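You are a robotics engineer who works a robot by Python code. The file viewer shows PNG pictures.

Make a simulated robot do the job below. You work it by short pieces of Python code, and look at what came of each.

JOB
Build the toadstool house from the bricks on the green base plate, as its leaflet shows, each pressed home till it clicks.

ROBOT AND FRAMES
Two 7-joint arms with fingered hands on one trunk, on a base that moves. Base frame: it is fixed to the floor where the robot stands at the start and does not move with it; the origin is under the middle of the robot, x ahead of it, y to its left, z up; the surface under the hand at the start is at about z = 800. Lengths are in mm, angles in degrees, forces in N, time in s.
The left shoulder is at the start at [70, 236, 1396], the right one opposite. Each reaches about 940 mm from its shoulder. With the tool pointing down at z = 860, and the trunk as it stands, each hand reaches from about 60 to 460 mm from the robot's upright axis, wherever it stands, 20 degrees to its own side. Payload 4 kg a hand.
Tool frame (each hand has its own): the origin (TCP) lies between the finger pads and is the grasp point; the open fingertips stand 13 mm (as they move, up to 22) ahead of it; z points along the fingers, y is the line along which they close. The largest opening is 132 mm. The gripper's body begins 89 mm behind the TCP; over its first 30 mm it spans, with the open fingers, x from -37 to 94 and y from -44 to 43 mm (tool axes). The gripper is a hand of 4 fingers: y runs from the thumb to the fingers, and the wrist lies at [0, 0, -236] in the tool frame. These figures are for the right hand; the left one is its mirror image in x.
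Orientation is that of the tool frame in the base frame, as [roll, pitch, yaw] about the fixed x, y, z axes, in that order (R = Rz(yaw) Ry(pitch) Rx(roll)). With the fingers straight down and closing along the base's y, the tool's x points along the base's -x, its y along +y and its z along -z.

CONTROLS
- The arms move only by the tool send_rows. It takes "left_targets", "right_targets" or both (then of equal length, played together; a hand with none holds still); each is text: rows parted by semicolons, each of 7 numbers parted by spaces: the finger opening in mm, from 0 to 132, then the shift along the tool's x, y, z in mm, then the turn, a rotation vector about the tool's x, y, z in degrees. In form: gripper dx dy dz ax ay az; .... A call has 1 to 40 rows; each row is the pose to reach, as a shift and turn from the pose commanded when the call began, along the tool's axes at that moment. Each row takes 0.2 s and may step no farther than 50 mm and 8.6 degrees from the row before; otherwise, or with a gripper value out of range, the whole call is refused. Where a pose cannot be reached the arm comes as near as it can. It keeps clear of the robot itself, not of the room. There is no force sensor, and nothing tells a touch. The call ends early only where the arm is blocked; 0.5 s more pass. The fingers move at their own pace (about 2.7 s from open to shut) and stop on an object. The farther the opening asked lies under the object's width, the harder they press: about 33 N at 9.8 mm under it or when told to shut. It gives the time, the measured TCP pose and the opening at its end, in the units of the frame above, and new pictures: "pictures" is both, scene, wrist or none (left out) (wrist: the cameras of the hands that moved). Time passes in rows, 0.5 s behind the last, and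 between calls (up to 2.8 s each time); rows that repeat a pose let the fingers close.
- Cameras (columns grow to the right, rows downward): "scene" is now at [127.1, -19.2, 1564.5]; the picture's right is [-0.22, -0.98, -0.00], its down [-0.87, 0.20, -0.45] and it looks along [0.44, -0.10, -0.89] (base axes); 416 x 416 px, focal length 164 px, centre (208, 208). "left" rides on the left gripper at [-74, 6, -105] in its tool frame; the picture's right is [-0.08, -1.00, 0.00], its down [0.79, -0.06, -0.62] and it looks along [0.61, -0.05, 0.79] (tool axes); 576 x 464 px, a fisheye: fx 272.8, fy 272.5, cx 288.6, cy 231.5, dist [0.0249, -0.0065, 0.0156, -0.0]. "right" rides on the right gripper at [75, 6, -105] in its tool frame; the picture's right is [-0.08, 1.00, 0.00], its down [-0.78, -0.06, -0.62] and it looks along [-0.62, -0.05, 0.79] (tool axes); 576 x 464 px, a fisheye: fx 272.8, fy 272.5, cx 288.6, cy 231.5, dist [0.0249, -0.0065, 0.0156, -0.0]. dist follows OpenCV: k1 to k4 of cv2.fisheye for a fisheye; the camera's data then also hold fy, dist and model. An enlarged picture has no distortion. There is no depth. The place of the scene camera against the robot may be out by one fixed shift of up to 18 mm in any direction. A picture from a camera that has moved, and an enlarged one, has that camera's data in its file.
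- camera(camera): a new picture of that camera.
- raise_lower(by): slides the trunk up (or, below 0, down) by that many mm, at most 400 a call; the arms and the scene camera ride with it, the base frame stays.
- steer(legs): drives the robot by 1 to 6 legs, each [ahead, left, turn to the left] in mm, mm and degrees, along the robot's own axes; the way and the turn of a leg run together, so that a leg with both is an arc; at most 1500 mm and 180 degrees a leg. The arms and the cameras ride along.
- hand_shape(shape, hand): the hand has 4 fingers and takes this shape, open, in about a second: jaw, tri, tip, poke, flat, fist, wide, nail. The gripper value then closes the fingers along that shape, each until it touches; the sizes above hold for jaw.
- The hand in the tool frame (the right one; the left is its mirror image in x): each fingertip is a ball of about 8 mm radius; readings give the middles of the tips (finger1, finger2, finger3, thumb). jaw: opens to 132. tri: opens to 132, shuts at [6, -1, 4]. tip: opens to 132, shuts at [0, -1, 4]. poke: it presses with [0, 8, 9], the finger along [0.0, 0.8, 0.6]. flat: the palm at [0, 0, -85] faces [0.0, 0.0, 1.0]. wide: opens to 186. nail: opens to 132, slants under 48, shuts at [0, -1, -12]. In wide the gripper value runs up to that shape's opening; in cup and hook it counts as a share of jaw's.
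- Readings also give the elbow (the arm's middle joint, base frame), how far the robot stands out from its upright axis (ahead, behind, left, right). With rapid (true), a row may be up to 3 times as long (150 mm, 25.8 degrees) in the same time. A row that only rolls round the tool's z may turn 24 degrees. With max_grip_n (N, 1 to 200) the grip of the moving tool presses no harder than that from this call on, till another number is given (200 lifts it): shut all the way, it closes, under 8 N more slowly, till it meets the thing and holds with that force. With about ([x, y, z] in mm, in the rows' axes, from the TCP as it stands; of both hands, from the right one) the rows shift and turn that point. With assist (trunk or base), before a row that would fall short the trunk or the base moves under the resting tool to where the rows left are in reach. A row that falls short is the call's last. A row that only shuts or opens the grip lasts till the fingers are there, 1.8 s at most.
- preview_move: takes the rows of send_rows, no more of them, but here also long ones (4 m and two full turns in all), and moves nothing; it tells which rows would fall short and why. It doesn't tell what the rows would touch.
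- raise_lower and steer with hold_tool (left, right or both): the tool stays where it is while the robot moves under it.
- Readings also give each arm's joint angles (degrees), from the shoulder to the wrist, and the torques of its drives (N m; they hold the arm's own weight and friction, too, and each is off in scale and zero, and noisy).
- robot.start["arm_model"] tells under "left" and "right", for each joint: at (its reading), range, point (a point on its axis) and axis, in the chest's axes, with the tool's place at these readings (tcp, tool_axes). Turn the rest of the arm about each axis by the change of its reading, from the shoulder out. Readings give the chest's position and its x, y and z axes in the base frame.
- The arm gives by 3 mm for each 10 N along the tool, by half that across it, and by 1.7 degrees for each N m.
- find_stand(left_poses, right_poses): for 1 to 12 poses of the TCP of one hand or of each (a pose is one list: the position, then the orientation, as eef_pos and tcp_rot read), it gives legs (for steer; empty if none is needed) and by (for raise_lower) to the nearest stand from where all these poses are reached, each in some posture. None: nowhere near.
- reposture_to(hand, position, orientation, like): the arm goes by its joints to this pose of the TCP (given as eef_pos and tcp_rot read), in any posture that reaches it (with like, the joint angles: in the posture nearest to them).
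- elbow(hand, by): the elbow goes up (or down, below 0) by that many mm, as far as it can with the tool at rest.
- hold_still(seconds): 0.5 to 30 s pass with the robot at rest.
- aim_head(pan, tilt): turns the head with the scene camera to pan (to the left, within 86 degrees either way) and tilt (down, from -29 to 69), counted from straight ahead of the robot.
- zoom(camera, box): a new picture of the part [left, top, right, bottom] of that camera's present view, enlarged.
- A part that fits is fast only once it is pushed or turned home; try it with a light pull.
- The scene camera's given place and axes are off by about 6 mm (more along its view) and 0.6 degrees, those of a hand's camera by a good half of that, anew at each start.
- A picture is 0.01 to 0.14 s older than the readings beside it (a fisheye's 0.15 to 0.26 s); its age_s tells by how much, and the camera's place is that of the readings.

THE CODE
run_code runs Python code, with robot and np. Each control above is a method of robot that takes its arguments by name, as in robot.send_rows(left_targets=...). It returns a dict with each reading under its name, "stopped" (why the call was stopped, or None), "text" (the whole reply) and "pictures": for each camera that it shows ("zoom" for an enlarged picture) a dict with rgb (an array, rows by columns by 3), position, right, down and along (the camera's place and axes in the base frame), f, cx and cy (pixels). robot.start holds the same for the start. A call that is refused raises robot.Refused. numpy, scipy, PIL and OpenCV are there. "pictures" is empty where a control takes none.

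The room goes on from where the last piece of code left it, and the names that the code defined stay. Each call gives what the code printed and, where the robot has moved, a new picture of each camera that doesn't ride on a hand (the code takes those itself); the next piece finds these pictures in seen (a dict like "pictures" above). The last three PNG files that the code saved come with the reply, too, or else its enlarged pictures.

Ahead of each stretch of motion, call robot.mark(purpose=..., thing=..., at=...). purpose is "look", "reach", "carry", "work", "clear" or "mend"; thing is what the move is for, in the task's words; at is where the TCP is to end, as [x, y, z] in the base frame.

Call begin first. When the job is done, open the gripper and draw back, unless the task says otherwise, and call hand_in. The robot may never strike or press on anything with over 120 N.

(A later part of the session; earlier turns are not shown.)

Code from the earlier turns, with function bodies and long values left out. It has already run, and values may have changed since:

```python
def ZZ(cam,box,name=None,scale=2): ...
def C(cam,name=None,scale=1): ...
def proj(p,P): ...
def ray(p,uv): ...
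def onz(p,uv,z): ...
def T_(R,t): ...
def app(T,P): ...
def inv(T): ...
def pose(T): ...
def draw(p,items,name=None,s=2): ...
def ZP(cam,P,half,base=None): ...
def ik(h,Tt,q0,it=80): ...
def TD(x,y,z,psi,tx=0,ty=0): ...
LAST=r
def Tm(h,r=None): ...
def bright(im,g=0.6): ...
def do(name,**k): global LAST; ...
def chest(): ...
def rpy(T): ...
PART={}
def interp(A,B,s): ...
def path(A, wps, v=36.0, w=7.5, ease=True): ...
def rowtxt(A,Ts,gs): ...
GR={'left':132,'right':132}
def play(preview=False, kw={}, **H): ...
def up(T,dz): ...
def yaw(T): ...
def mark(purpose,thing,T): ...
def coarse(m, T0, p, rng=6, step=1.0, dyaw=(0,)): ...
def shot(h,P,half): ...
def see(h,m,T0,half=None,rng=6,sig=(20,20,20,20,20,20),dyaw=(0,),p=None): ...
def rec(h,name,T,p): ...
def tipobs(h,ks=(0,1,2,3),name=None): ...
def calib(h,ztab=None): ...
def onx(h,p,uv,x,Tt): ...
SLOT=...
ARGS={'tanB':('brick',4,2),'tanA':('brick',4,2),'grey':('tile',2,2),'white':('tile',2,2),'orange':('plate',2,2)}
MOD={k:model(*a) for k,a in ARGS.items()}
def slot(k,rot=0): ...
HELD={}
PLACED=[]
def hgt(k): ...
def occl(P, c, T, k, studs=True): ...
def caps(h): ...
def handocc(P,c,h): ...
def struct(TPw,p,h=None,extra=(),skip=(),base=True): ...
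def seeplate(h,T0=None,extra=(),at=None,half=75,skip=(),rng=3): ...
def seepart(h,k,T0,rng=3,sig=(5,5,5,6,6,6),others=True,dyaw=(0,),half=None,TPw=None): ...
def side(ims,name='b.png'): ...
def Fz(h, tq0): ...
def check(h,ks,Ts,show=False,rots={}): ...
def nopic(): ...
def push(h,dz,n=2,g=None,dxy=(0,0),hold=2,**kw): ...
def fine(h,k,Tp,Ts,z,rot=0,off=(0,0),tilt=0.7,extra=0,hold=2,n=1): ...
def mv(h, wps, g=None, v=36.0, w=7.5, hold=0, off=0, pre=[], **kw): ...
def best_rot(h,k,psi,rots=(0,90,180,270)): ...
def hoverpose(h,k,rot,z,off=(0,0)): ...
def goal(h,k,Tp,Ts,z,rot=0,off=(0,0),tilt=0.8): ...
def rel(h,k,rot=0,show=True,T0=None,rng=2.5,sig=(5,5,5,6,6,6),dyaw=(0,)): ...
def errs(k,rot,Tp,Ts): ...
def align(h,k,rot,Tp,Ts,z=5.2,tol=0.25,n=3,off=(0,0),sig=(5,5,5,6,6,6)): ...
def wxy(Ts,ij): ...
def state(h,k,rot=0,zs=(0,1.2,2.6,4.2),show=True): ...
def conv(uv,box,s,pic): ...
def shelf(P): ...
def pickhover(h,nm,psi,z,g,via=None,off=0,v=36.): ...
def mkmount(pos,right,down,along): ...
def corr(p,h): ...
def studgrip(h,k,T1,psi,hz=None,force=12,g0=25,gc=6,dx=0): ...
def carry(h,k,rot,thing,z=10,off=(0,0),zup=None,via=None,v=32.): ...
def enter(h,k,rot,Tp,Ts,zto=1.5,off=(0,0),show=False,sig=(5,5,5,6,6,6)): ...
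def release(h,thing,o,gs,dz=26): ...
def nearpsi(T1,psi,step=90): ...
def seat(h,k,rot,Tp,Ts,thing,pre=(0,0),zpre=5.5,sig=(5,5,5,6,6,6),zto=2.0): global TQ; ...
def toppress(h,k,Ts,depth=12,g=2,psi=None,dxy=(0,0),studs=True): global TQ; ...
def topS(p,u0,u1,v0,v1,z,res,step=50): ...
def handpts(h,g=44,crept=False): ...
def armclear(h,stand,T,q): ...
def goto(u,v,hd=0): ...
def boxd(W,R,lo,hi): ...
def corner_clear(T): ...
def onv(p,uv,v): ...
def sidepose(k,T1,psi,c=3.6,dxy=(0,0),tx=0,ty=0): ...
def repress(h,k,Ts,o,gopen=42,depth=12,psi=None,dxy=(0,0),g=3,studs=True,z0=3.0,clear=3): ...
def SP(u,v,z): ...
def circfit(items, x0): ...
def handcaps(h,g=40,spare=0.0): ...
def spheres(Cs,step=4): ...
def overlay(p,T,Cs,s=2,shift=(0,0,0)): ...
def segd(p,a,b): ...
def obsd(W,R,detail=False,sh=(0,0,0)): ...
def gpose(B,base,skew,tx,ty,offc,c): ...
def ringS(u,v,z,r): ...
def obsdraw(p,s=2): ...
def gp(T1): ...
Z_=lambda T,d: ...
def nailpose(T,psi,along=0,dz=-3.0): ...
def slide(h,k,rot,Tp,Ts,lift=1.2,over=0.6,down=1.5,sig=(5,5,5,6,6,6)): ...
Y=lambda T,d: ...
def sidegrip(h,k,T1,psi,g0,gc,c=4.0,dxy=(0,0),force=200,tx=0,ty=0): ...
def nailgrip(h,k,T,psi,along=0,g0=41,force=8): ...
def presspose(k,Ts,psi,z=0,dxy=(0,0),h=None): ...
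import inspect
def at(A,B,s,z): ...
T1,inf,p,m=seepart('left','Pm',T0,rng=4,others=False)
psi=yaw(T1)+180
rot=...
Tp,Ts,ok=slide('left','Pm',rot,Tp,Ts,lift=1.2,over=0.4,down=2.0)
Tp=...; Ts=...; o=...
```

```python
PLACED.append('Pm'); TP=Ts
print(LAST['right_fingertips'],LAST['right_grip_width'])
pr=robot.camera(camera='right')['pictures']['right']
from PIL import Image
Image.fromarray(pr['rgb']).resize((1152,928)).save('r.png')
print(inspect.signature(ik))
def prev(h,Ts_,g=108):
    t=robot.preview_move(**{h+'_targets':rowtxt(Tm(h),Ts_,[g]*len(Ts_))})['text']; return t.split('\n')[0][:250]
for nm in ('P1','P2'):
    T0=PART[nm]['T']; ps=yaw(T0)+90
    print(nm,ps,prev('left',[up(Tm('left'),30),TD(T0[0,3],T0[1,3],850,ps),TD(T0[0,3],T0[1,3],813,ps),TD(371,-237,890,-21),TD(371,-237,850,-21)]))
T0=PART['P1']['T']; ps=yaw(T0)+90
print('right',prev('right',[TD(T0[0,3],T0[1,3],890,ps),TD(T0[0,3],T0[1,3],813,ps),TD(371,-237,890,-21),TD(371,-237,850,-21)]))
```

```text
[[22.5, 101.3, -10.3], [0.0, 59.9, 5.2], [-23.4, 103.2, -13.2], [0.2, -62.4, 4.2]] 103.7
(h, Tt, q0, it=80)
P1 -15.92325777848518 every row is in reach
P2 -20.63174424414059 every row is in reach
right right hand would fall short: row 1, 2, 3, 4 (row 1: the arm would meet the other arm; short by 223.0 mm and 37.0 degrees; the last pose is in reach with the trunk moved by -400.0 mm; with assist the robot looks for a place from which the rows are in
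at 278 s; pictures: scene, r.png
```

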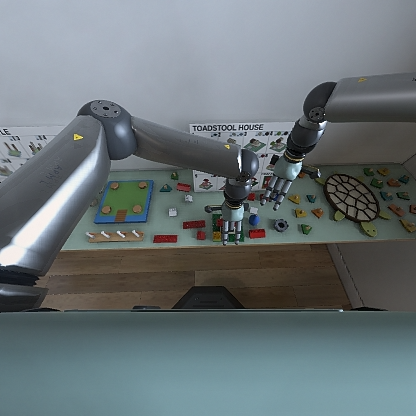

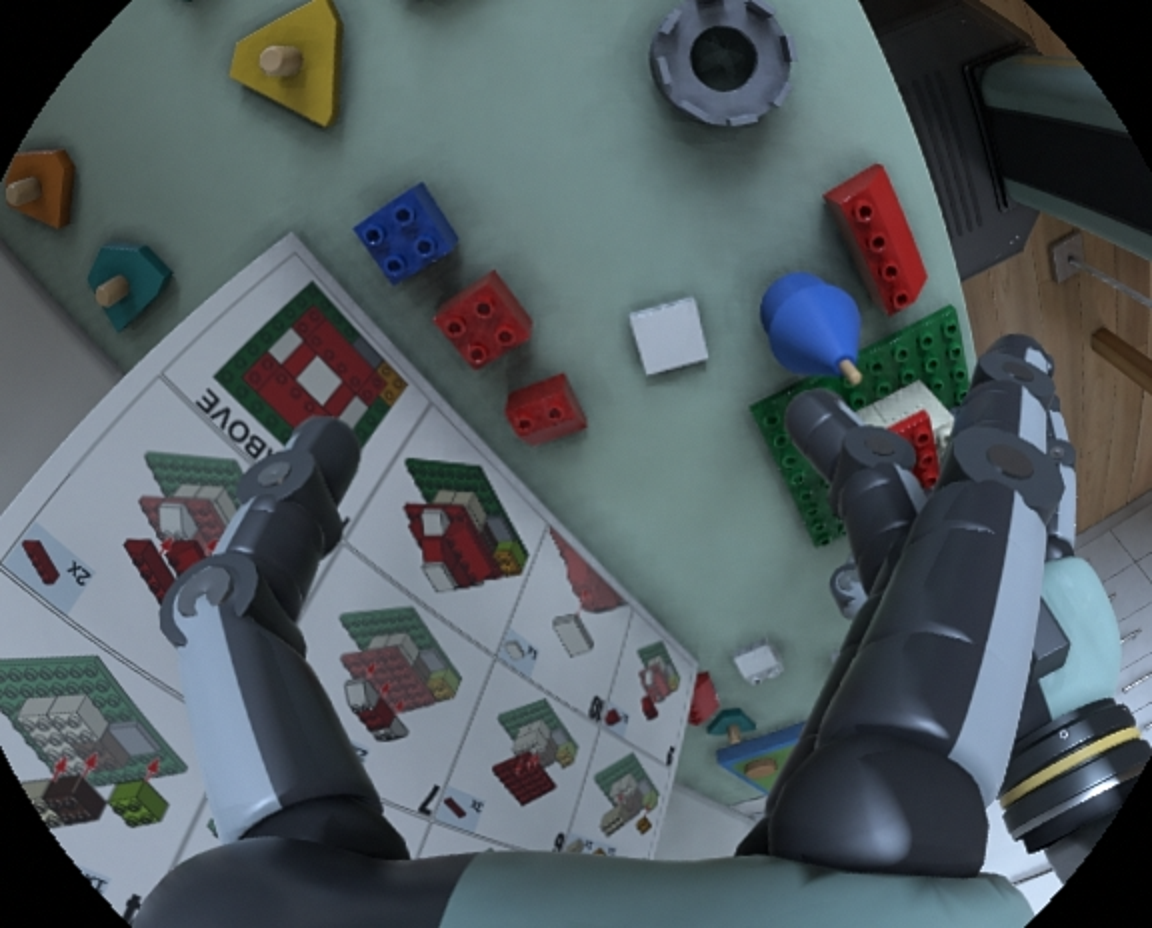

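```python
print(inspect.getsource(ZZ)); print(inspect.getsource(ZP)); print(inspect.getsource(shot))
z=robot.zoom(camera='scene',box=[125,195,215,255])['pictures']['zoom']
Image.fromarray(z['rgb']).resize((z['rgb'].shape[1]*2,z['rgb'].shape[0]*2)).save('z1.png'); print(z['rgb'].shape)
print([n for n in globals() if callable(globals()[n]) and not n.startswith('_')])
```

```text
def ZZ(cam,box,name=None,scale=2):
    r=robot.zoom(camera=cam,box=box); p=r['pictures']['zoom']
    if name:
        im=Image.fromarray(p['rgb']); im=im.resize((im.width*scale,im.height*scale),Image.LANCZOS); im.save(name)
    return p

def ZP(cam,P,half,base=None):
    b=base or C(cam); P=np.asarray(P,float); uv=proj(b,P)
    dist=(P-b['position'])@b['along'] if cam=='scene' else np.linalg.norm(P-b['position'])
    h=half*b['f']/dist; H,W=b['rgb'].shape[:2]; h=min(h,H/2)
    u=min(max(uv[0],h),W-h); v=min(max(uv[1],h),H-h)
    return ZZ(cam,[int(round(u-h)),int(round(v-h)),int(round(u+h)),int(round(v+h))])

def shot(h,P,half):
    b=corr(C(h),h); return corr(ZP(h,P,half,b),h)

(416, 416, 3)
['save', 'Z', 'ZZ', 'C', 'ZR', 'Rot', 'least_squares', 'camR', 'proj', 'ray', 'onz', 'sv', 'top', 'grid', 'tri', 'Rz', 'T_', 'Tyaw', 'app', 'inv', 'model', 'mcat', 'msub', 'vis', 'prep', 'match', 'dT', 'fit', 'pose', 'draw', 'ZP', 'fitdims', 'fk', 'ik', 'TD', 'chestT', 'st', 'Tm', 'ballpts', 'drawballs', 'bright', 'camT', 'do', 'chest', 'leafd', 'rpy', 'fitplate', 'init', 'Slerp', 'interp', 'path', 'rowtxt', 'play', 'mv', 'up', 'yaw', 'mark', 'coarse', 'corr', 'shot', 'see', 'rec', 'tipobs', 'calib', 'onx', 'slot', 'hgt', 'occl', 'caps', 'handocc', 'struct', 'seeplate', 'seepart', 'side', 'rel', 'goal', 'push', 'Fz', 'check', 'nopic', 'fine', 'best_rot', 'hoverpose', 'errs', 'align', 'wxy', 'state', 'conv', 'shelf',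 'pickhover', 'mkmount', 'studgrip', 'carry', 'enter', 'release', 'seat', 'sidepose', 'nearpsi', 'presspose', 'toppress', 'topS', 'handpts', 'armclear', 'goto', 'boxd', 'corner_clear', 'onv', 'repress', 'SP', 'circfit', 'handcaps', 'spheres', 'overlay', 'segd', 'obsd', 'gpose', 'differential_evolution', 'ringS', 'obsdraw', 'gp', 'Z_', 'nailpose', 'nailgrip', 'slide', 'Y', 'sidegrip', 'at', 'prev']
at 278 s; pictures: z1.png
```

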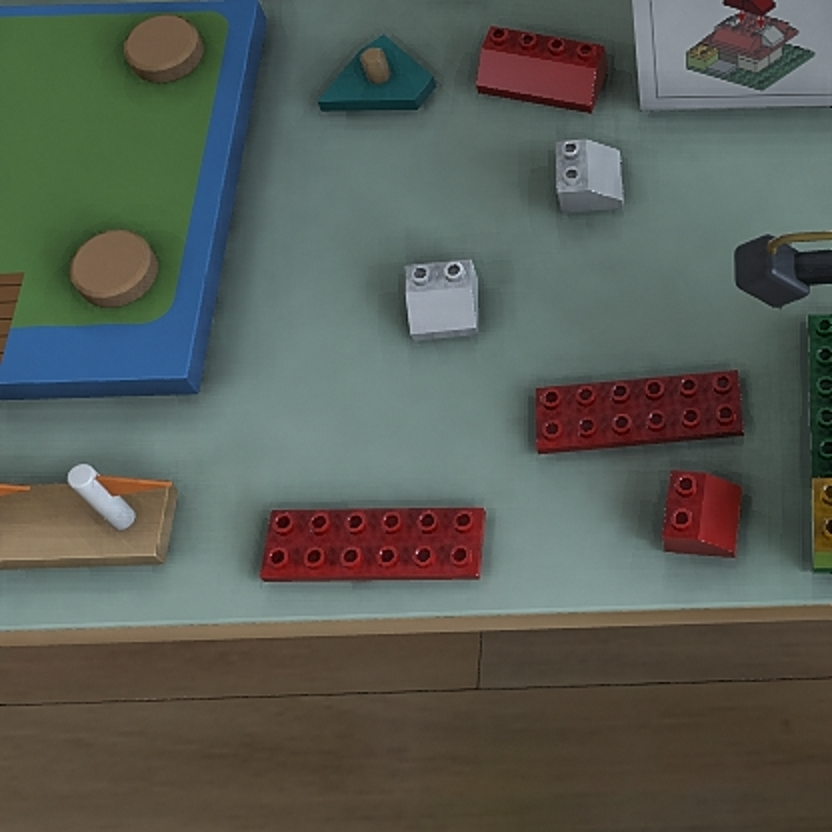

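```python
def oz(px,zz): return onz(z,np.array(px)/2,zz)
T2=PART['P2']['T']
for nm,px,zz in [('P2 bl',(272,510),806.8),('P2 br',(485,509),806.8),('P2 fl',(262,574),806.8),('P2 fr',(480,573),806.8),('bar fr bottom',(167,561),800.4),('bar fr top',(158,553),812),('bar br top',(171,482),812),('pole base',(123,519),812)]+[('pole top',(84,478),h_) for h_ in (840,850,860,870)]+[('pennant tip',(172,484),h_) for h_ in (835,845,855)]:
    P=oz(px,zz); print(nm,zz,app(inv(T2),P).round(1))
z2=robot.zoom(camera='scene',box=[110,215,160,255])['pictures']['zoom']; Image.fromarray(z2['rgb']).resize((832,832)).save('z2.png')
```

```text
P2 bl 806.8 [-48.5  14.8   6.4]
P2 br 806.8 [46.8 13.7  6.4]
P2 fl 806.8 [-48.2 -15.    6.4]
P2 fr 806.8 [ 47.1 -16.2   6.4]
bar fr bottom 800.4 [-93.6  -5.9   0. ]
bar fr top 812 [-93.4  -6.6  11.6]
bar br top 812 [-94.2  26.9  11.6]
pole base 812 [-112.     9.5   11.6]
pole top 840 [-120.2   17.    39.6]
pole top 850 [-115.3   12.6   49.6]
pole top 860 [-110.5    8.2   59.6]
pole top 870 [-105.7    3.7   69.6]
pennant tip 835 [-83.9  15.8  34.6]
pennant tip 845 [-79.7  11.4  44.6]
pennant tip 855 [-75.6   7.1  54.6]
at 278 s; pictures: z2.png
```

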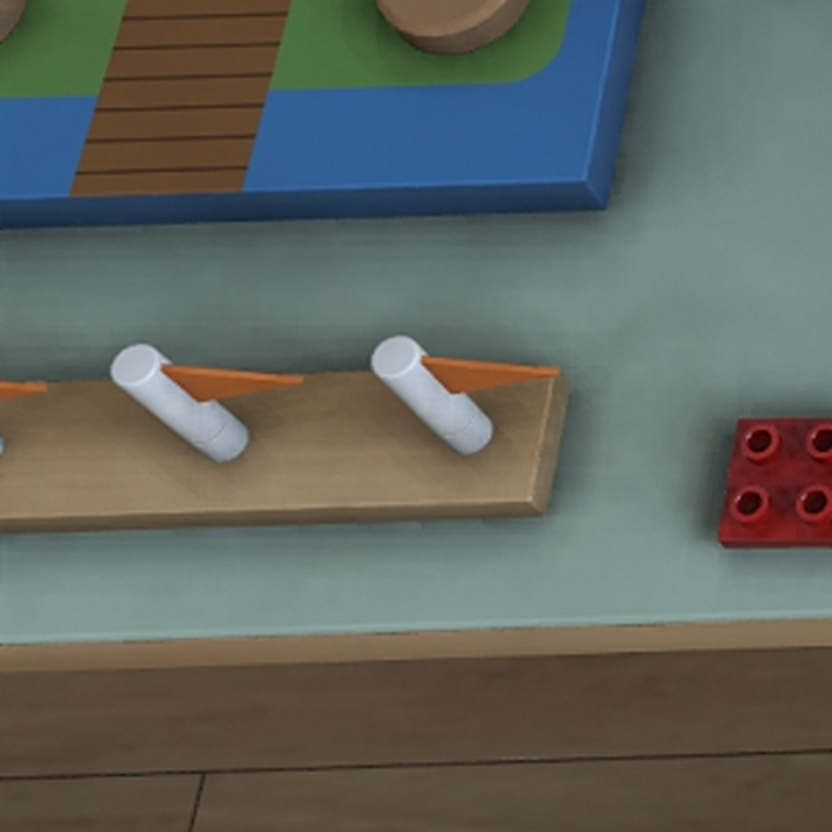

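```python
T0=PART['P1']['T']; psi=yaw(T0)+90
Tg=sidepose('Pb',T0,psi,c=-0.4,dxy=(0,-8)); Th=up(Tg,66); A=Tm('left')
mark('reach','red 2x6 plate (back of the roof)',Tg)
mv('left',[up(A,30),at(A,Th,.12,884),at(A,Th,.8,886),Th],g=[4,4,4,20,40,60,80,100,108],off=o,pre=[up(A,-o*.5),up(A,2),up(A,10)],hold=1)
do('hand_shape',shape='tip',hand='left'); GR['left']=132; TIPZ=13; print(LAST['left_fingertips'],LAST['left_grip_width'])
T1,inf,p,m=seepart('left','Pb',T0,rng=4,others=False); print(pose(T1),inf['inl'],inf['sd'])
Ts2,i2,p2,m2=seeplate('left'); print(pose(Ts2),i2['inl'])
check('left',['Pm','orange'],Ts2)
side([draw(p,[(m,T1)],s=1),draw(p2,[(m2,Ts2)],s=1)])
```

```text
left [ 428.8 -105.8  877. ] [179.8  -0.4 163.9] w 105.8 q [ 106.   13. -125.  112.  -56.    4.  -80.] t 282.3
[[-23.1, 102.7, -12.3], [-0.3, 74.5, 4.8], [22.9, 103.4, -12.1], [-0.2, -75.3, 3.5]] 131.4
[ 437.73 -106.62  798.94   -0.18    0.08 -105.87] 0.98 [0.04 0.08 0.16 0.27 0.25 0.1 ]
[ 373.02 -235.42  799.72   -0.08   -0.15 -111.14] 0.77
  check Pm dz 0.01 tilt 0.1 -0.1 inl 0.74 n 511 sd 0.04
  check orange dz -0.09 tilt -0.3 0.3 inl 0.71 n 256 sd 0.08
at 283 s; pictures: scene, b.png
```

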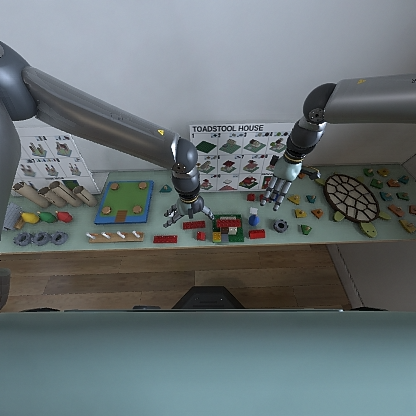

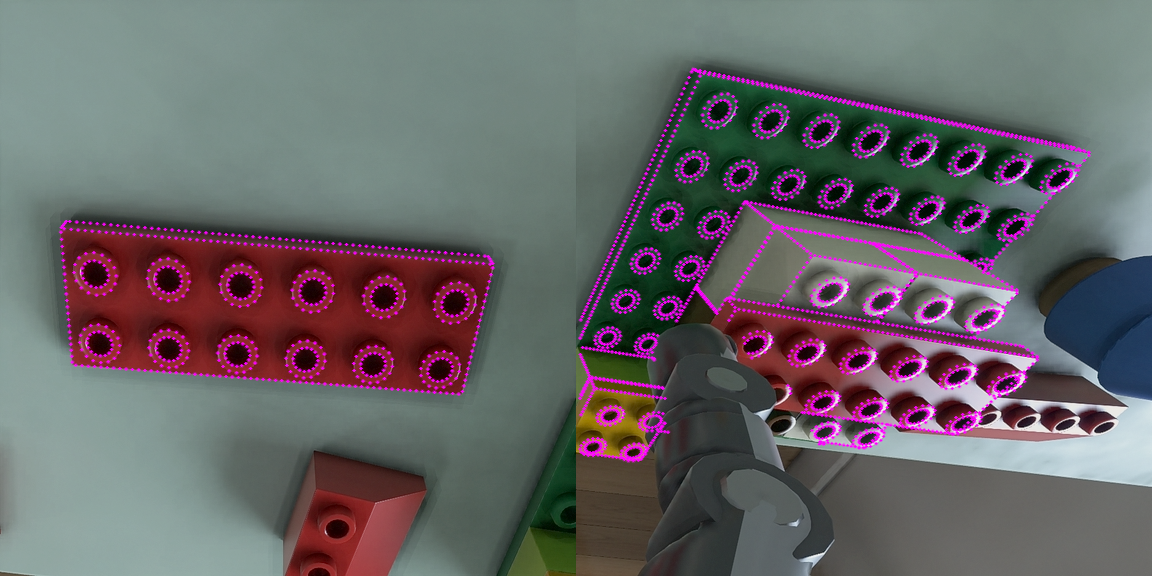

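```python
PART['P1']['T']=T1; psi=yaw(T1)+90
inl=sidegrip('left','Pb',T1,psi,108,80,c=-0.4,dxy=(0,-8),force=10)
Tq,i1,p1,m1=seepart('left','Pb',Tm('left')@HELD['left'],others=False)
print(pose(Tq),pose(T1))
side([draw(p1,[(m1,Tq)],s=1),C('left')['rgb']]) if False else Image.fromarray(C('left')['rgb']).resize((1152,928)).save('l.png')
```

```text
left [ 426.7 -104.6  813.3] [-180.    -0.1  164.5] w 92.9 q [  97.   12. -127.  106.  -54.   -3.  -84.] t 285.7
held [ -9.13   1.04  13.21 179.8   -0.09 -89.64] 0.92 [[-23.1, 102.7, -12.3], [-0.4, 55.8, 3.9], [22.6, 98.3, -9.8], [0.0, -54.0, 3.1]]
[ 435.75 -106.02  800.05   -0.31    0.1  -105.88] [ 437.73 -106.62  798.94   -0.18    0.08 -105.87]
at 286 s; pictures: scene, l.png
```

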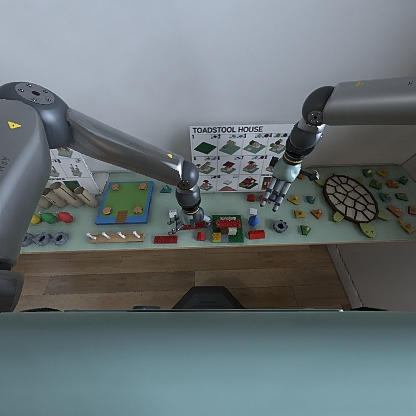

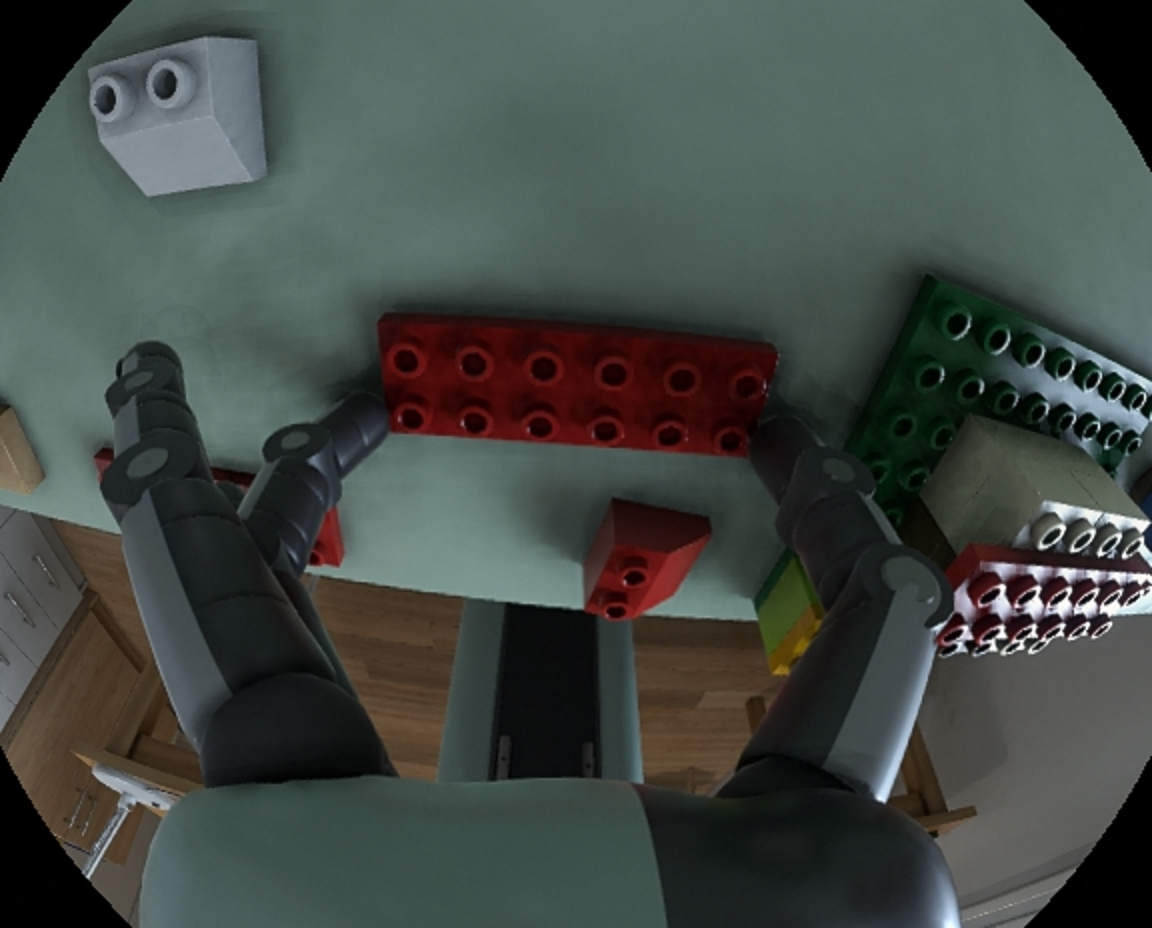

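```python
def lifttest(h,k,thing,rot,dz=12):
    A=Tm(h); mark('carry',thing,hoverpose(h,k,rot,9)); H0=HELD[h].copy()
    play(**{h:([up(A,3),up(A,8),up(A,dz),up(A,dz)],GR[h])})
    Tq,i1,p1,m1=seepart(h,k,Tm(h)@H0,rng=4,others=False,sig=(5,5,5,12,6,6)); H1=inv(Tm(h))@Tq
    print('held',pose(H1),i1['inl'],LAST[h+'_fingertips'],'d',pose(inv(H0)@H1)); HELD[h]=H1
    return i1['inl']>0.7 and np.linalg.norm(pose(inv(H0)@H1)[:3])<1.2,p1,m1,Tq
rot=best_rot('left','Pb',-21,(0,180)); print(rot)
ok,p1,m1,Tq=lifttest('left','Pb','red 2x6 plate (back of the roof)',rot)
if ok:
    Th=hoverpose('left','Pb',rot,12,(0,3)); A=Tm('left'); zup=Th[2,3]+10
    mv('left',[at(A,Th,.0,zup-14),at(A,Th,.1,zup),at(A,Th,.9,zup),Th],v=32,hold=2)
    Tp,Ts,p=rel('left','Pb',rot,sig=(5,5,5,12,6,6)); print(pose(HELD['left']),LAST['left_fingertips'])
else: side([draw(p1,[(m1,Tq)],s=1)])
```

```text
0
left [ 429.3 -105.5  823.9] [-179.9   -0.1  164.5] w 65.4 q [  98.   13. -126.  107.  -55.   -2.  -83.] t 287.0
held [ -9.28   4.03  13.61 178.29  -2.07 -88.43] 0.13 [[-23.7, 86.3, -0.6], [0.4, 37.8, 5.7], [23.5, 91.6, -3.4], [-0.5, -45.3, 3.7]] d [-2.98  0.13 -0.41 -1.51  1.98 -1.2 ]
at 287 s; pictures: scene, b.png
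```

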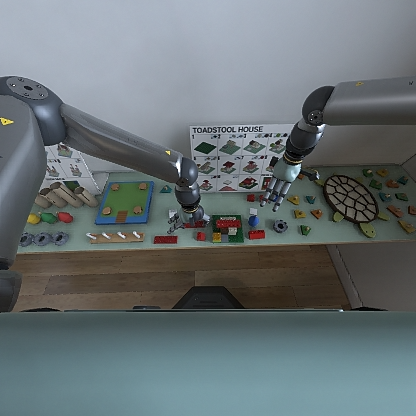

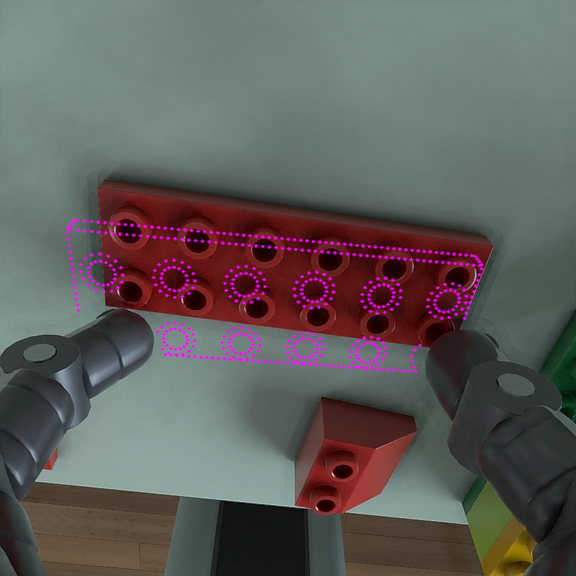

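```python
T1,inf,p,m=seepart('left','Pb',PART['P1']['T'],rng=8,others=False,dyaw=(-4,0,4)); print(pose(T1),inf['inl'],pose(inv(PART['P1']['T'])@T1))
print(robot.start['text'][:3000])
side([draw(p,[(m,T1)],s=1)])
```

```text
[ 442.25 -109.05  800.44   -0.28   -0.01 -109.47] 0.94 [ 1.1   5.01  1.51 -0.09 -0.08 -3.6 ]
clock: 0.0
left_eef_pos: [482.2, -58.4, 1050.4]
left_tcp_rot: [-180.0, -0.1, -180.0]
left_grip_width: 131.7
left_shape: jaw
left_fingertips: [[-22.6, 74.0, 4.9], [-0.7, 74.1, 4.9], [22.6, 74.6, 5.5], [-1.0, -75.1, 3.9]]
left_joint angles: [108.1, -2.4, -118.6, 92.2, -60.0, 16.9, -85.4]
left_joint torques: [20.7, 3.53, 7.18, -2.7, -0.16, -0.06, -0.15]
left_elbow: [402.1, 193.8, 1487.8]
right_eef_pos: [439.9, -461.9, 1039.9]
right_tcp_rot: [179.8, -0.1, -180.0]
right_grip_width: 132.2
right_shape: jaw
right_fingertips: [[22.9, 74.0, 5.3], [0.0, 73.5, 4.7], [-22.9, 74.1, 4.1], [0.2, -74.3, 4.1]]
right_joint angles: [-41.7, 117.2, 16.4, 109.2, -56.8, 9.9, 35.9]
right_joint torques: [18.5, 12.95, 5.03, -1.6, 0.12, 0.0, 0.02]
right_elbow: [203.7, -538.2, 1498.9]
trunk travel left (down, up): [-875.0, 65.0]
robot x, y, heading: [1.2, -0.1, -0.1]
stands out: [582.0, 288.0, 299.0, 625.0]
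chest position: [3.5, -2.9, 1395.4]
chest axes: [[1.0, 0.0, -0.0034], [0.0, 1.0, 0.002], [0.0034, -0.002, 1.0]]
head pan, tilt: [-12.6, 63.3]
at 287 s; pictures: b.png
```

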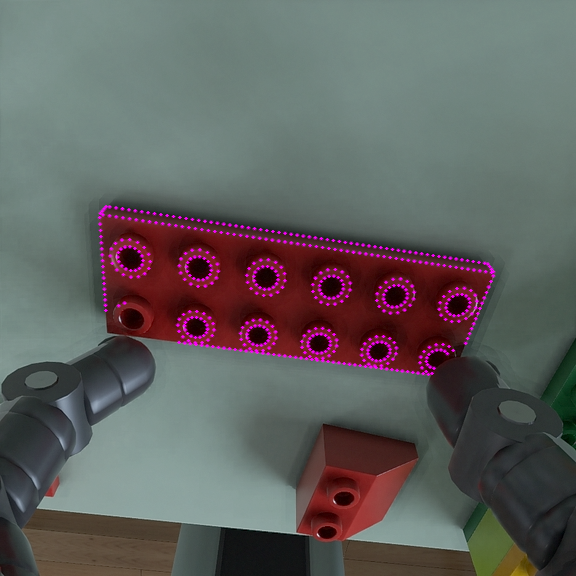

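```python
PART['P1']['T']=T1
def tipw(h,i): return app(Tm(h),LAST[h+'_fingertips'][i])
ims=[]
bl=C('left'); br=C('right'); bs=C('scene')
for cam,b,h,i in [('left',bl,'left',1),('left',bl,'left',3),('left',bl,'left',0),('scene',bs,'right',1),('scene',bs,'left',1),('right',br,'left',3)]:
    try: ims.append(np.array(Image.fromarray(ZP(cam,tipw(h,i),22 if cam!='scene' else 40,b)['rgb']).resize((500,500),Image.LANCZOS)))
    except Exception as e: print(cam,h,i,e); ims.append(np.zeros((500,500,3),np.uint8))
im=np.vstack([np.hstack(ims[:3]),np.hstack(ims[3:])]).astype(float)
Image.fromarray((255*(im/255)**0.6).astype(np.uint8)).save('n.png')
```

```text
at 287 s; pictures: n.png
```

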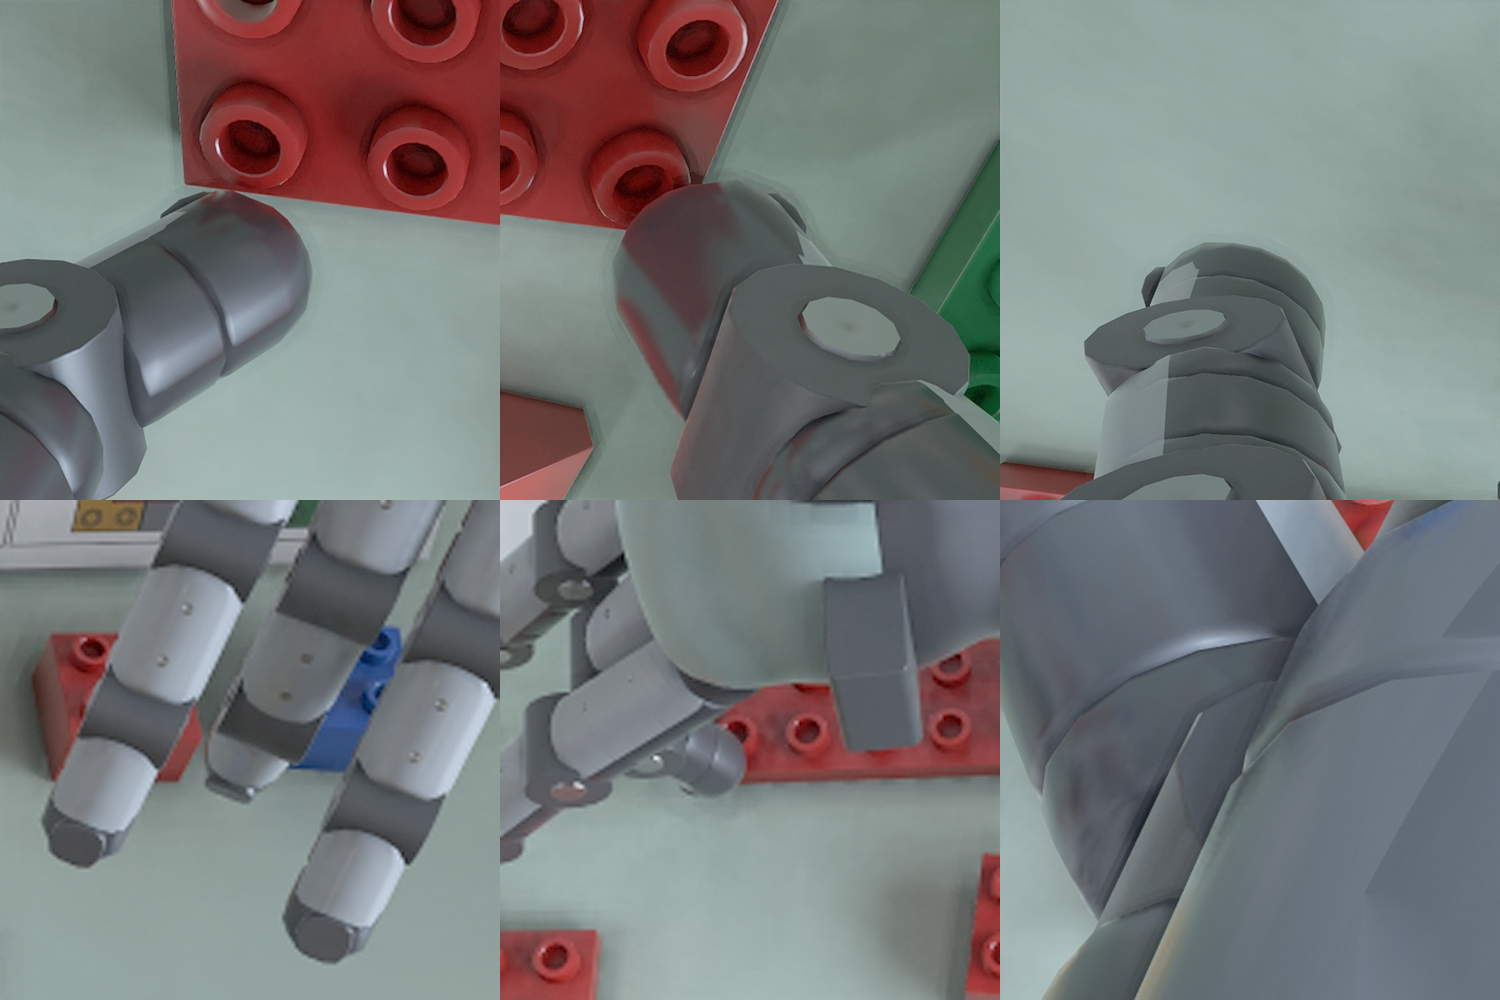

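```python
def vpose(T,psi,dy,dz=-4.0):
    P=app(T,[0,dy,0]); return TD(P[0],P[1],P[2]+6.4+dz,psi)@T_(np.eye(3),[0,1.5,0])
psi=yaw(T1)+180; Tg=vpose(T1,psi,-8); A=Tm('left'); Th=up(Tg,50)
mark('mend','red 2x6 plate (back of the roof): grip anew by its studs',Tg)
mv('left',[at(A,Th,.05,845),at(A,Th,.3,858),Th],g=65,hold=0,max_grip_n=200)
do('hand_shape',shape='nail',hand='left'); GR['left']=132; TIPZ=-2.0
Tu=up(Tg,16); A=Tm('left')
Ps=[interp(A,Tu,s) for s in (0.02,.04,.06,.1,.14,.2,.3,.42,.56,.7,.84,.95,1,1,1)]
play(left=(Ps,14)); print(LAST['left_fingertips'])
T1,inf,p,m=seepart('left','Pb',T1,rng=3,others=False); print(pose(T1),inf['inl'])
q=shot('left',app(Tm('left'),[0,-1,-5]),26)
side([draw(p,[(m,T1)],s=1),Image.fromarray((255*(q['rgb']/255.)**0.6).astype(np.uint8))])
```

```text
left [ 431.9 -104.7  853.2] [-179.8    0.1 -109.6] w 66.0 q [  93.   18. -114.  108.  -68.   -4.    0.] t 290.5
left [ 431.9 -105.3  818.8] [ 179.6    0.2 -109.7] w 14.0 q [  90.   17. -116.  104.  -64.   -6.   -2.] t 297.1
[[-23.5, 101.7, -12.1], [0.0, 13.9, -10.6], [23.3, 100.6, -10.8], [0.3, -16.8, -12.9]]
[ 441.52 -109.81  801.19   -0.24   -0.17 -109.41] 0.92
Traceback (most recent call last):
  File "code128", line 12, in <module>
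    side([draw(p,[(m,T1)],s=1),Image.fromarray((255*(q['rgb']/255.)**0.6).astype(np.uint8))])
    ~~~~^^^^^^^^^^^^^^^^^^^^^^^^^^^^^^^^^^^^^^^^^^^^^^^^^^^^^^^^^^^^^^^^^^^^^^^^^^^^^^^^^^^^^
  File "code32", line 52, in side
    Image.fromarray(np.hstack([bright(i,0.75) for i in ims])).save(name)
                               ~~~~~~^^^^^^^^
  File "code18", line 13, in bright
    def bright(im,g=0.6): return (255*(im/255.)**g).astype(np.uint8)
                                       ~~^~~~~
TypeError: unsupported operand type(s) for /: 'Image' and 'float'
at 297 s; pictures: scene, 857_zoom.png, 859_zoom.png
```

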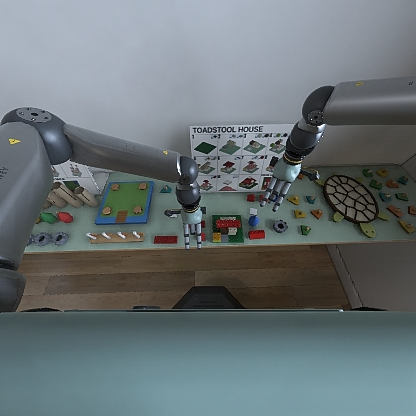

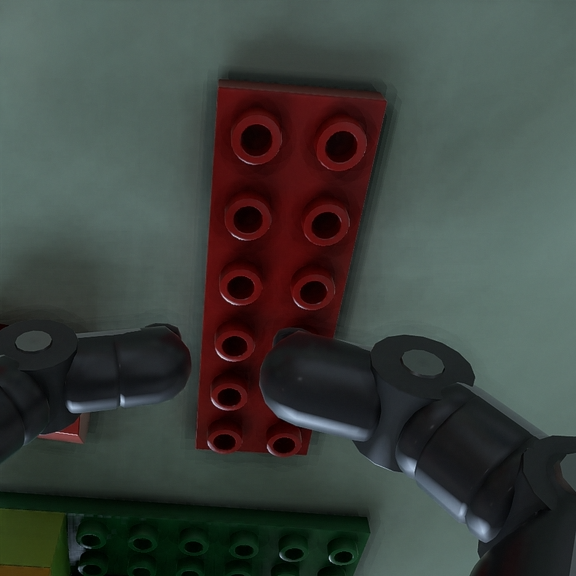

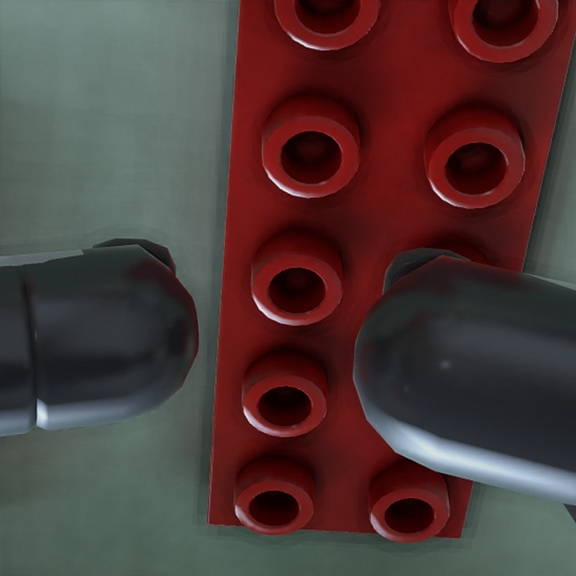

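```python
Ti=inv(Tm('left'))
def tx(pp,uv,x):
    d=Ti[:3,:3]@ray(pp,np.array(uv,float)); o_=app(Ti,pp['position']); return (o_+d*(x-o_[0])/d[0]).round(1)
print('knuckle f',[tx(p,(33,341),x) for x in(-7.5,-8.5,-9.5)])
print('knuckle t',[tx(p,(422,363),x) for x in(-9,-10,-11)])
for nm,uv in [('f nail rear',(93,248)),('f nail side a',(108,240)),('f nail side b',(145,240)),('f nail c',(167,250)),('f nail tip',(176,270)),('t nail tip',(384,280)),('t nail c',(398,255)),('t nail side',(425,248)),('t nail rear',(455,253))]:
    print(nm,[tx(q,uv,x) for x in(-3,-4,-5,-6)])
print(proj(q,app(Tm('left'),LAST['left_fingertips'][1])),proj(q,app(Tm('left'),LAST['left_fingertips'][3])))
nopic()
```

```text
knuckle f [array([ -7.5,  36.1, -17.8]), array([ -8.5,  35.7, -19.1]), array([ -9.5,  35.3, -20.4])]
knuckle t [array([ -9. , -35.8, -18.8]), array([-10. , -35.2, -20.1]), array([-11. , -34.6, -21.4])]
f nail rear [array([-3. , 17.1, -4.9]), array([-4. , 17. , -6.3]), array([-5. , 16.8, -7.7]), array([-6. , 16.7, -9.1])]
f nail side a [array([-3. , 15.9, -3.5]), array([-4. , 15.8, -4.9]), array([-5. , 15.6, -6.3]), array([-6. , 15.5, -7.8])]
f nail side b [array([-3. , 12.5, -3.1]), array([-4. , 12.4, -4.5]), array([-5. , 12.4, -6. ]), array([-6. , 12.3, -7.4])]
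f nail c [array([-3. , 10.4, -4.5]), array([-4. , 10.4, -5.9]), array([-5. , 10.3, -7.3]), array([-6. , 10.2, -8.7])]
f nail tip [array([-3. ,  9.4, -7.4]), array([-4. ,  9.4, -8.8]), array([ -5. ,   9.3, -10.2]), array([ -6. ,   9.3, -11.5])]
t nail tip [array([-3. , -9.4, -6.9]), array([-4. , -9.2, -8.2]), array([-5. , -8.9, -9.6]), array([ -6. ,  -8.7, -11. ])]
t nail c [array([ -3. , -10.9,  -2.8]), array([ -4. , -10.7,  -4.2]), array([ -5. , -10.5,  -5.6]), array([ -6. , -10.2,  -7.1])]
t nail side [array([ -3. , -13.6,  -1.3]), array([ -4. , -13.3,  -2.8]), array([ -5. , -13. ,  -4.2]), array([ -6. , -12.8,  -5.7])]
t nail rear [array([ -3. , -16.4,  -1.8]), array([ -4. , -16.1,  -3.3]), array([ -5. , -15.8,  -4.7]), array([ -6. , -15.5,  -6.2])]
[122.333183   314.77220499] [466.30469497 355.7133556 ]
at 297 s; pictures: z.png
```

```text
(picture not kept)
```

```python
def vpose(T,psi,dy,dz=-3.8):
    P=app(T,[0,dy,0]); return TD(P[0],P[1],P[2]+6.4+dz,psi)
def vgrip(h,k,T,psi,dy,g0=7,force=8):
    Tg=vpose(T,psi,dy); Ps=path(Tm(h),[up(Tg,9),up(Tg,4)],v=8)+[up(Tg,1.5),Tg,Tg]
    play(kw=dict(max_grip_n=force),**{h:(Ps+[Tg,Tg],[g0]*len(Ps)+[0]*2)}); print(LAST[h+'_fingertips'])
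    Tp,i1,p1_,m1=seepart(h,k,T,rng=3,others=False); HELD[h]=inv(Tm(h))@Tp; print('held',pose(HELD[h]),i1['inl'])
    return Tp,p1_,m1
PART['P1']['T']=T1; psi=yaw(T1)+180
Tp,p1,m1=vgrip('left','Pb',T1,psi,-8)
q=shot('left',app(Tm('left'),[0,-1,-5]),26)
side([draw(p1,[(m1,Tp)],s=1),bright(q['rgb'],0.8)])
```

```text
left [ 434.1 -107.8  805.2] [-179.8   -0.4 -109.2] w 4.3 q [  88.   17. -117.  103.  -63.   -8.   -3.] t 299.4
[[-23.2, 96.3, -7.0], [-0.3, 10.2, -10.4], [23.0, 96.4, -5.6], [0.1, -11.1, -14.2]]
held [ -0.36  -7.54   5.27 179.82  -0.09   0.25] 0.89
at 299 s; pictures: scene, b.png
```

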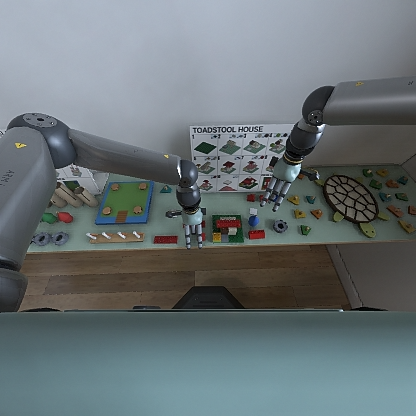

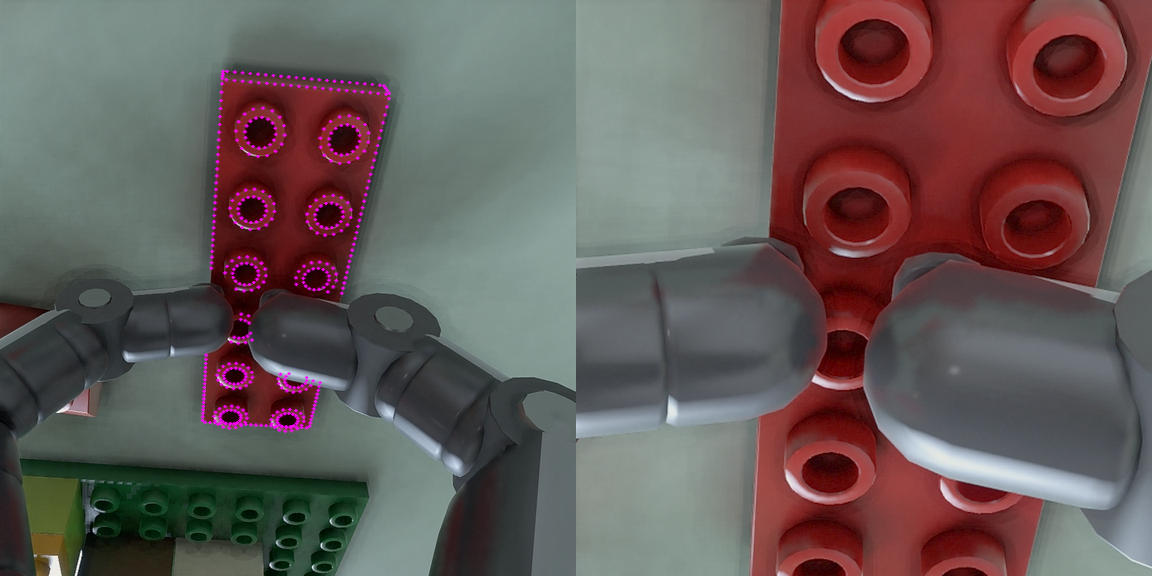

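```python
rot=best_rot('left','Pb',69,(0,180)); print(rot)
def lifttest(h,k,thing,rot,dz=9):
    A=Tm(h); mark('carry',thing,hoverpose(h,k,rot,9)); H0=HELD[h].copy()
    play(**{h:([up(A,2),up(A,5),up(A,dz),up(A,dz)],GR[h])})
    Tq,i1,p1,m1=seepart(h,k,Tm(h)@H0,rng=4,others=False,sig=(5,5,5,12,6,6)); H1=inv(Tm(h))@Tq
    print('held',pose(H1),i1['inl'],LAST[h+'_fingertips'],'d',pose(inv(H0)@H1)); HELD[h]=H1; d=pose(inv(H0)@H1)
    return i1['inl']>0.7 and np.linalg.norm(d[:3])<2.6 and max(abs(d[3:]))<4,p1,m1,Tq
ok,p1,m1,Tq=lifttest('left','Pb','red 2x6 plate (back of the roof)',rot)
if ok:
    Th=hoverpose('left','Pb',rot,13,(0,1.5)); A=Tm('left'); zup=Th[2,3]+9
    mv('left',[at(A,Th,.0,zup-14),at(A,Th,.1,zup),at(A,Th,.9,zup),Th],v=30,hold=2)
    Tp,Ts,p=rel('left','Pb',rot,sig=(5,5,5,12,6,6)); print(pose(HELD['left']),LAST['left_fingertips'])
else: side([draw(p1,[(m1,Tq)],s=1)])
```

```text
0
left [ 435.2 -108.8  812.4] [ 179.9   -0.3 -109.3] w 0.0 q [  89.   17. -116.  103.  -64.   -7.   -3.] t 300.7
held [  -0.5    -9.62   11.78 -179.86   -0.02   -1.35] 0.81 [[-23.3, 102.3, -12.0], [0.6, 6.4, -9.8], [23.7, 102.2, -12.4], [-0.4, -8.1, -12.1]] d [-0.14  2.1  -6.5   0.32 -0.08  1.6 ]
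at 301 s; pictures: scene, b.png
```

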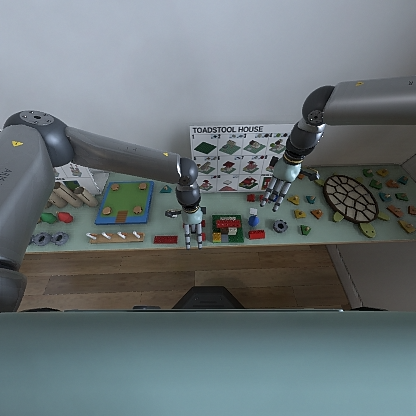

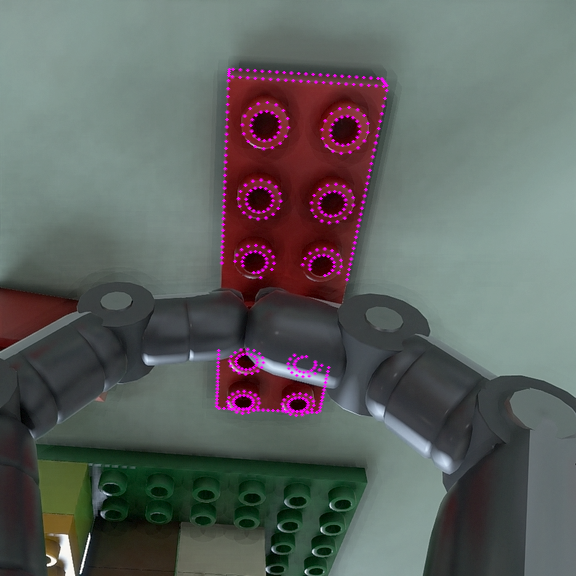

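```python
T1,inf,p,m=seepart('left','Pb',Tq,rng=3,others=False); print(pose(T1),inf['inl']); PART['P1']['T']=T1
S1=PART['S1']['T']
try:
    S1b,i3,p3,m3=seepart('left','Sl',S1,rng=3,others=False); print('S1',pose(S1b),i3['inl'],i3['n'],pose(S1))
except Exception as e: print(e)
print('S1 corners in P1 frame',[app(inv(T1)@S1,[a,b,0]).round(0)[:2] for a in(-16,16) for b in(-16,16)])
print(robot.start['arm_model']['left'] if 0 else [j['range'] for j in robot.start['arm_model']['left']['joints']] if 'joints' in robot.start['arm_model']['left'] else robot.start['arm_model']['left'].keys())
side([draw(p,[(m,T1)],s=1),draw(p3,[(m3,S1b)],s=1)])
```

```text
[ 444.39 -111.54  800.61   -0.04   -0.25 -107.95] 0.88
S1 [ 376.78 -118.73  801.2     0.85   -0.33  -26.03] 0.91 43 [ 375.77 -117.5   800.4     0.      0.    -26.42]
S1 corners in P1 frame [array([ 40., -82.]), array([  9., -77.]), array([ 45., -50.]), array([ 13., -45.])]
dict_keys(['at', 'range', 'point', 'axis', 'slides', 'tcp', 'tool_axes'])
at 301 s; pictures: b.png
```

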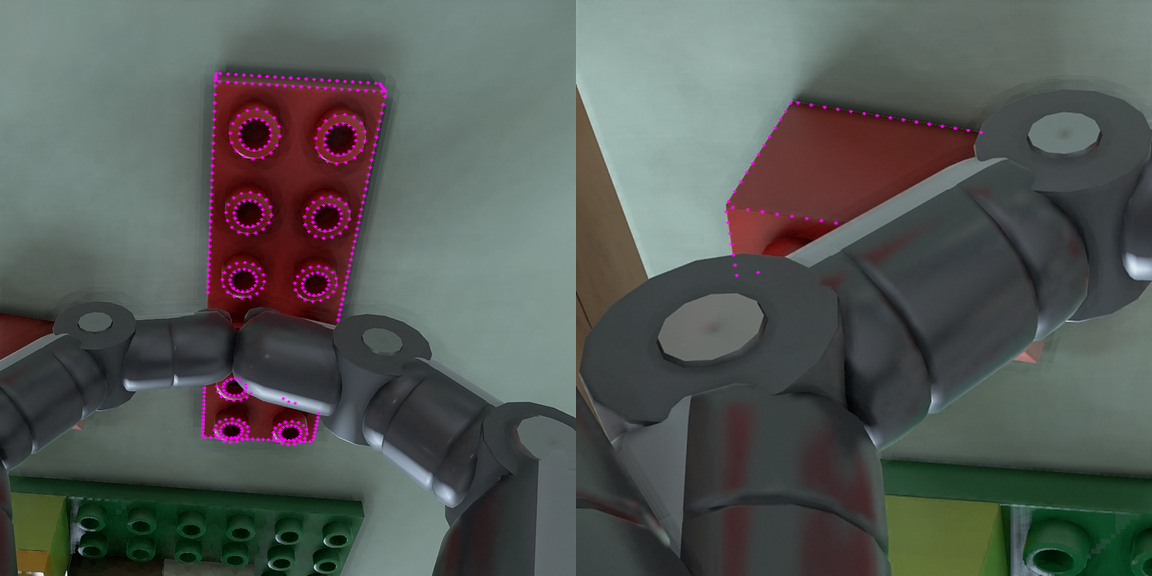

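```python
SLOT['Pt']=(3.5,3.5,44.8,5); ARGS['Pt']=ARGS['Pb']; MOD['Pt']=MOD['Pb']
psi=yaw(T1)+180; Tg=nailpose(T1,psi,along=-24)
mark('mend','red 2x6 plate (back of the roof): grip across its width',Tg)
A=Tm('left'); U=up(Tg,20)
def nailgrip(h,k,T,psi,along=0,g0=41,force=8,pre=[]):
    Tg=nailpose(T,psi,along); Ps=list(pre)+path(pre[-1] if pre else Tm(h),[up(Tg,12),up(Tg,4)],v=10)+[up(Tg,1),Tg,Tg]
    play(kw=dict(max_grip_n=force),**{h:(Ps+[Tg,Tg,Tg],[g0]*len(Ps)+[0]*3)}); print(LAST[h+'_fingertips'])
    Tp,i1,p1_,m1=seepart(h,k,T,rng=3,others=False); HELD[h]=T_(np.eye(3),[0,0,2.4])@inv(Tm(h))@Tp; print('held',pose(HELD[h]),i1['inl'])
    return LAST[h+'_grip_width']<30 and i1['inl']>0.6
ok=nailgrip('left','Pb',T1,psi,along=-24,pre=[at(A,U,.05,816),at(A,U,.25,819),at(A,U,.55,820),at(A,U,.85,819.5),at(A,U,1,818.5),U])
if ok:
    rot=0
    carry('left','Pt',0,'red 2x6 plate: lay it on the middle plate to grip its ends',z=10,v=36.)
    Tp,Ts,p=rel('left','Pt',0,sig=(5,5,5,10,10,6)); print(pose(HELD['left']),LAST['left_fingertips'])
```

```text
left [451.3 -87.8 799.5] [ 179.4   -0.3 -108.1] w 24.8 q [  88.   20. -117.  102.  -62.   -7.   -6.] t 305.0
[[-22.8, 95.4, -6.7], [-0.2, 19.5, -11.3], [22.4, 95.2, -4.5], [0.2, -23.6, -12.3]]
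held [  24.09   -1.56    2.05 -179.47   -0.06   -0.1 ] 0.89
left [ 374.7 -213.9  860.3] [-179.5    0.  -105.8] w 22.8 q [  94.   -2. -113.   96.  -67.    1.   13.] t 307.8
Pt err(i,j,z,tilt,yaw) [ 0.02 -1.33  8.37  1.31  0.54  0.6 ] inl 0.9 0.81 sd [0.17 0.05 0.17] | plate [ 370.67 -237.88  800.32 -111.14] | cam [ -0.64  13.03 146.41]
[  23.93   -1.26    0.42 -179.08   -0.3    -0.25] [[-23.1, 77.7, 3.8], [-0.2, 19.5, -11.3], [23.1, 77.9, 3.6], [0.0, -23.4, -11.7]]
at 308 s; pictures: scene, b.png
```

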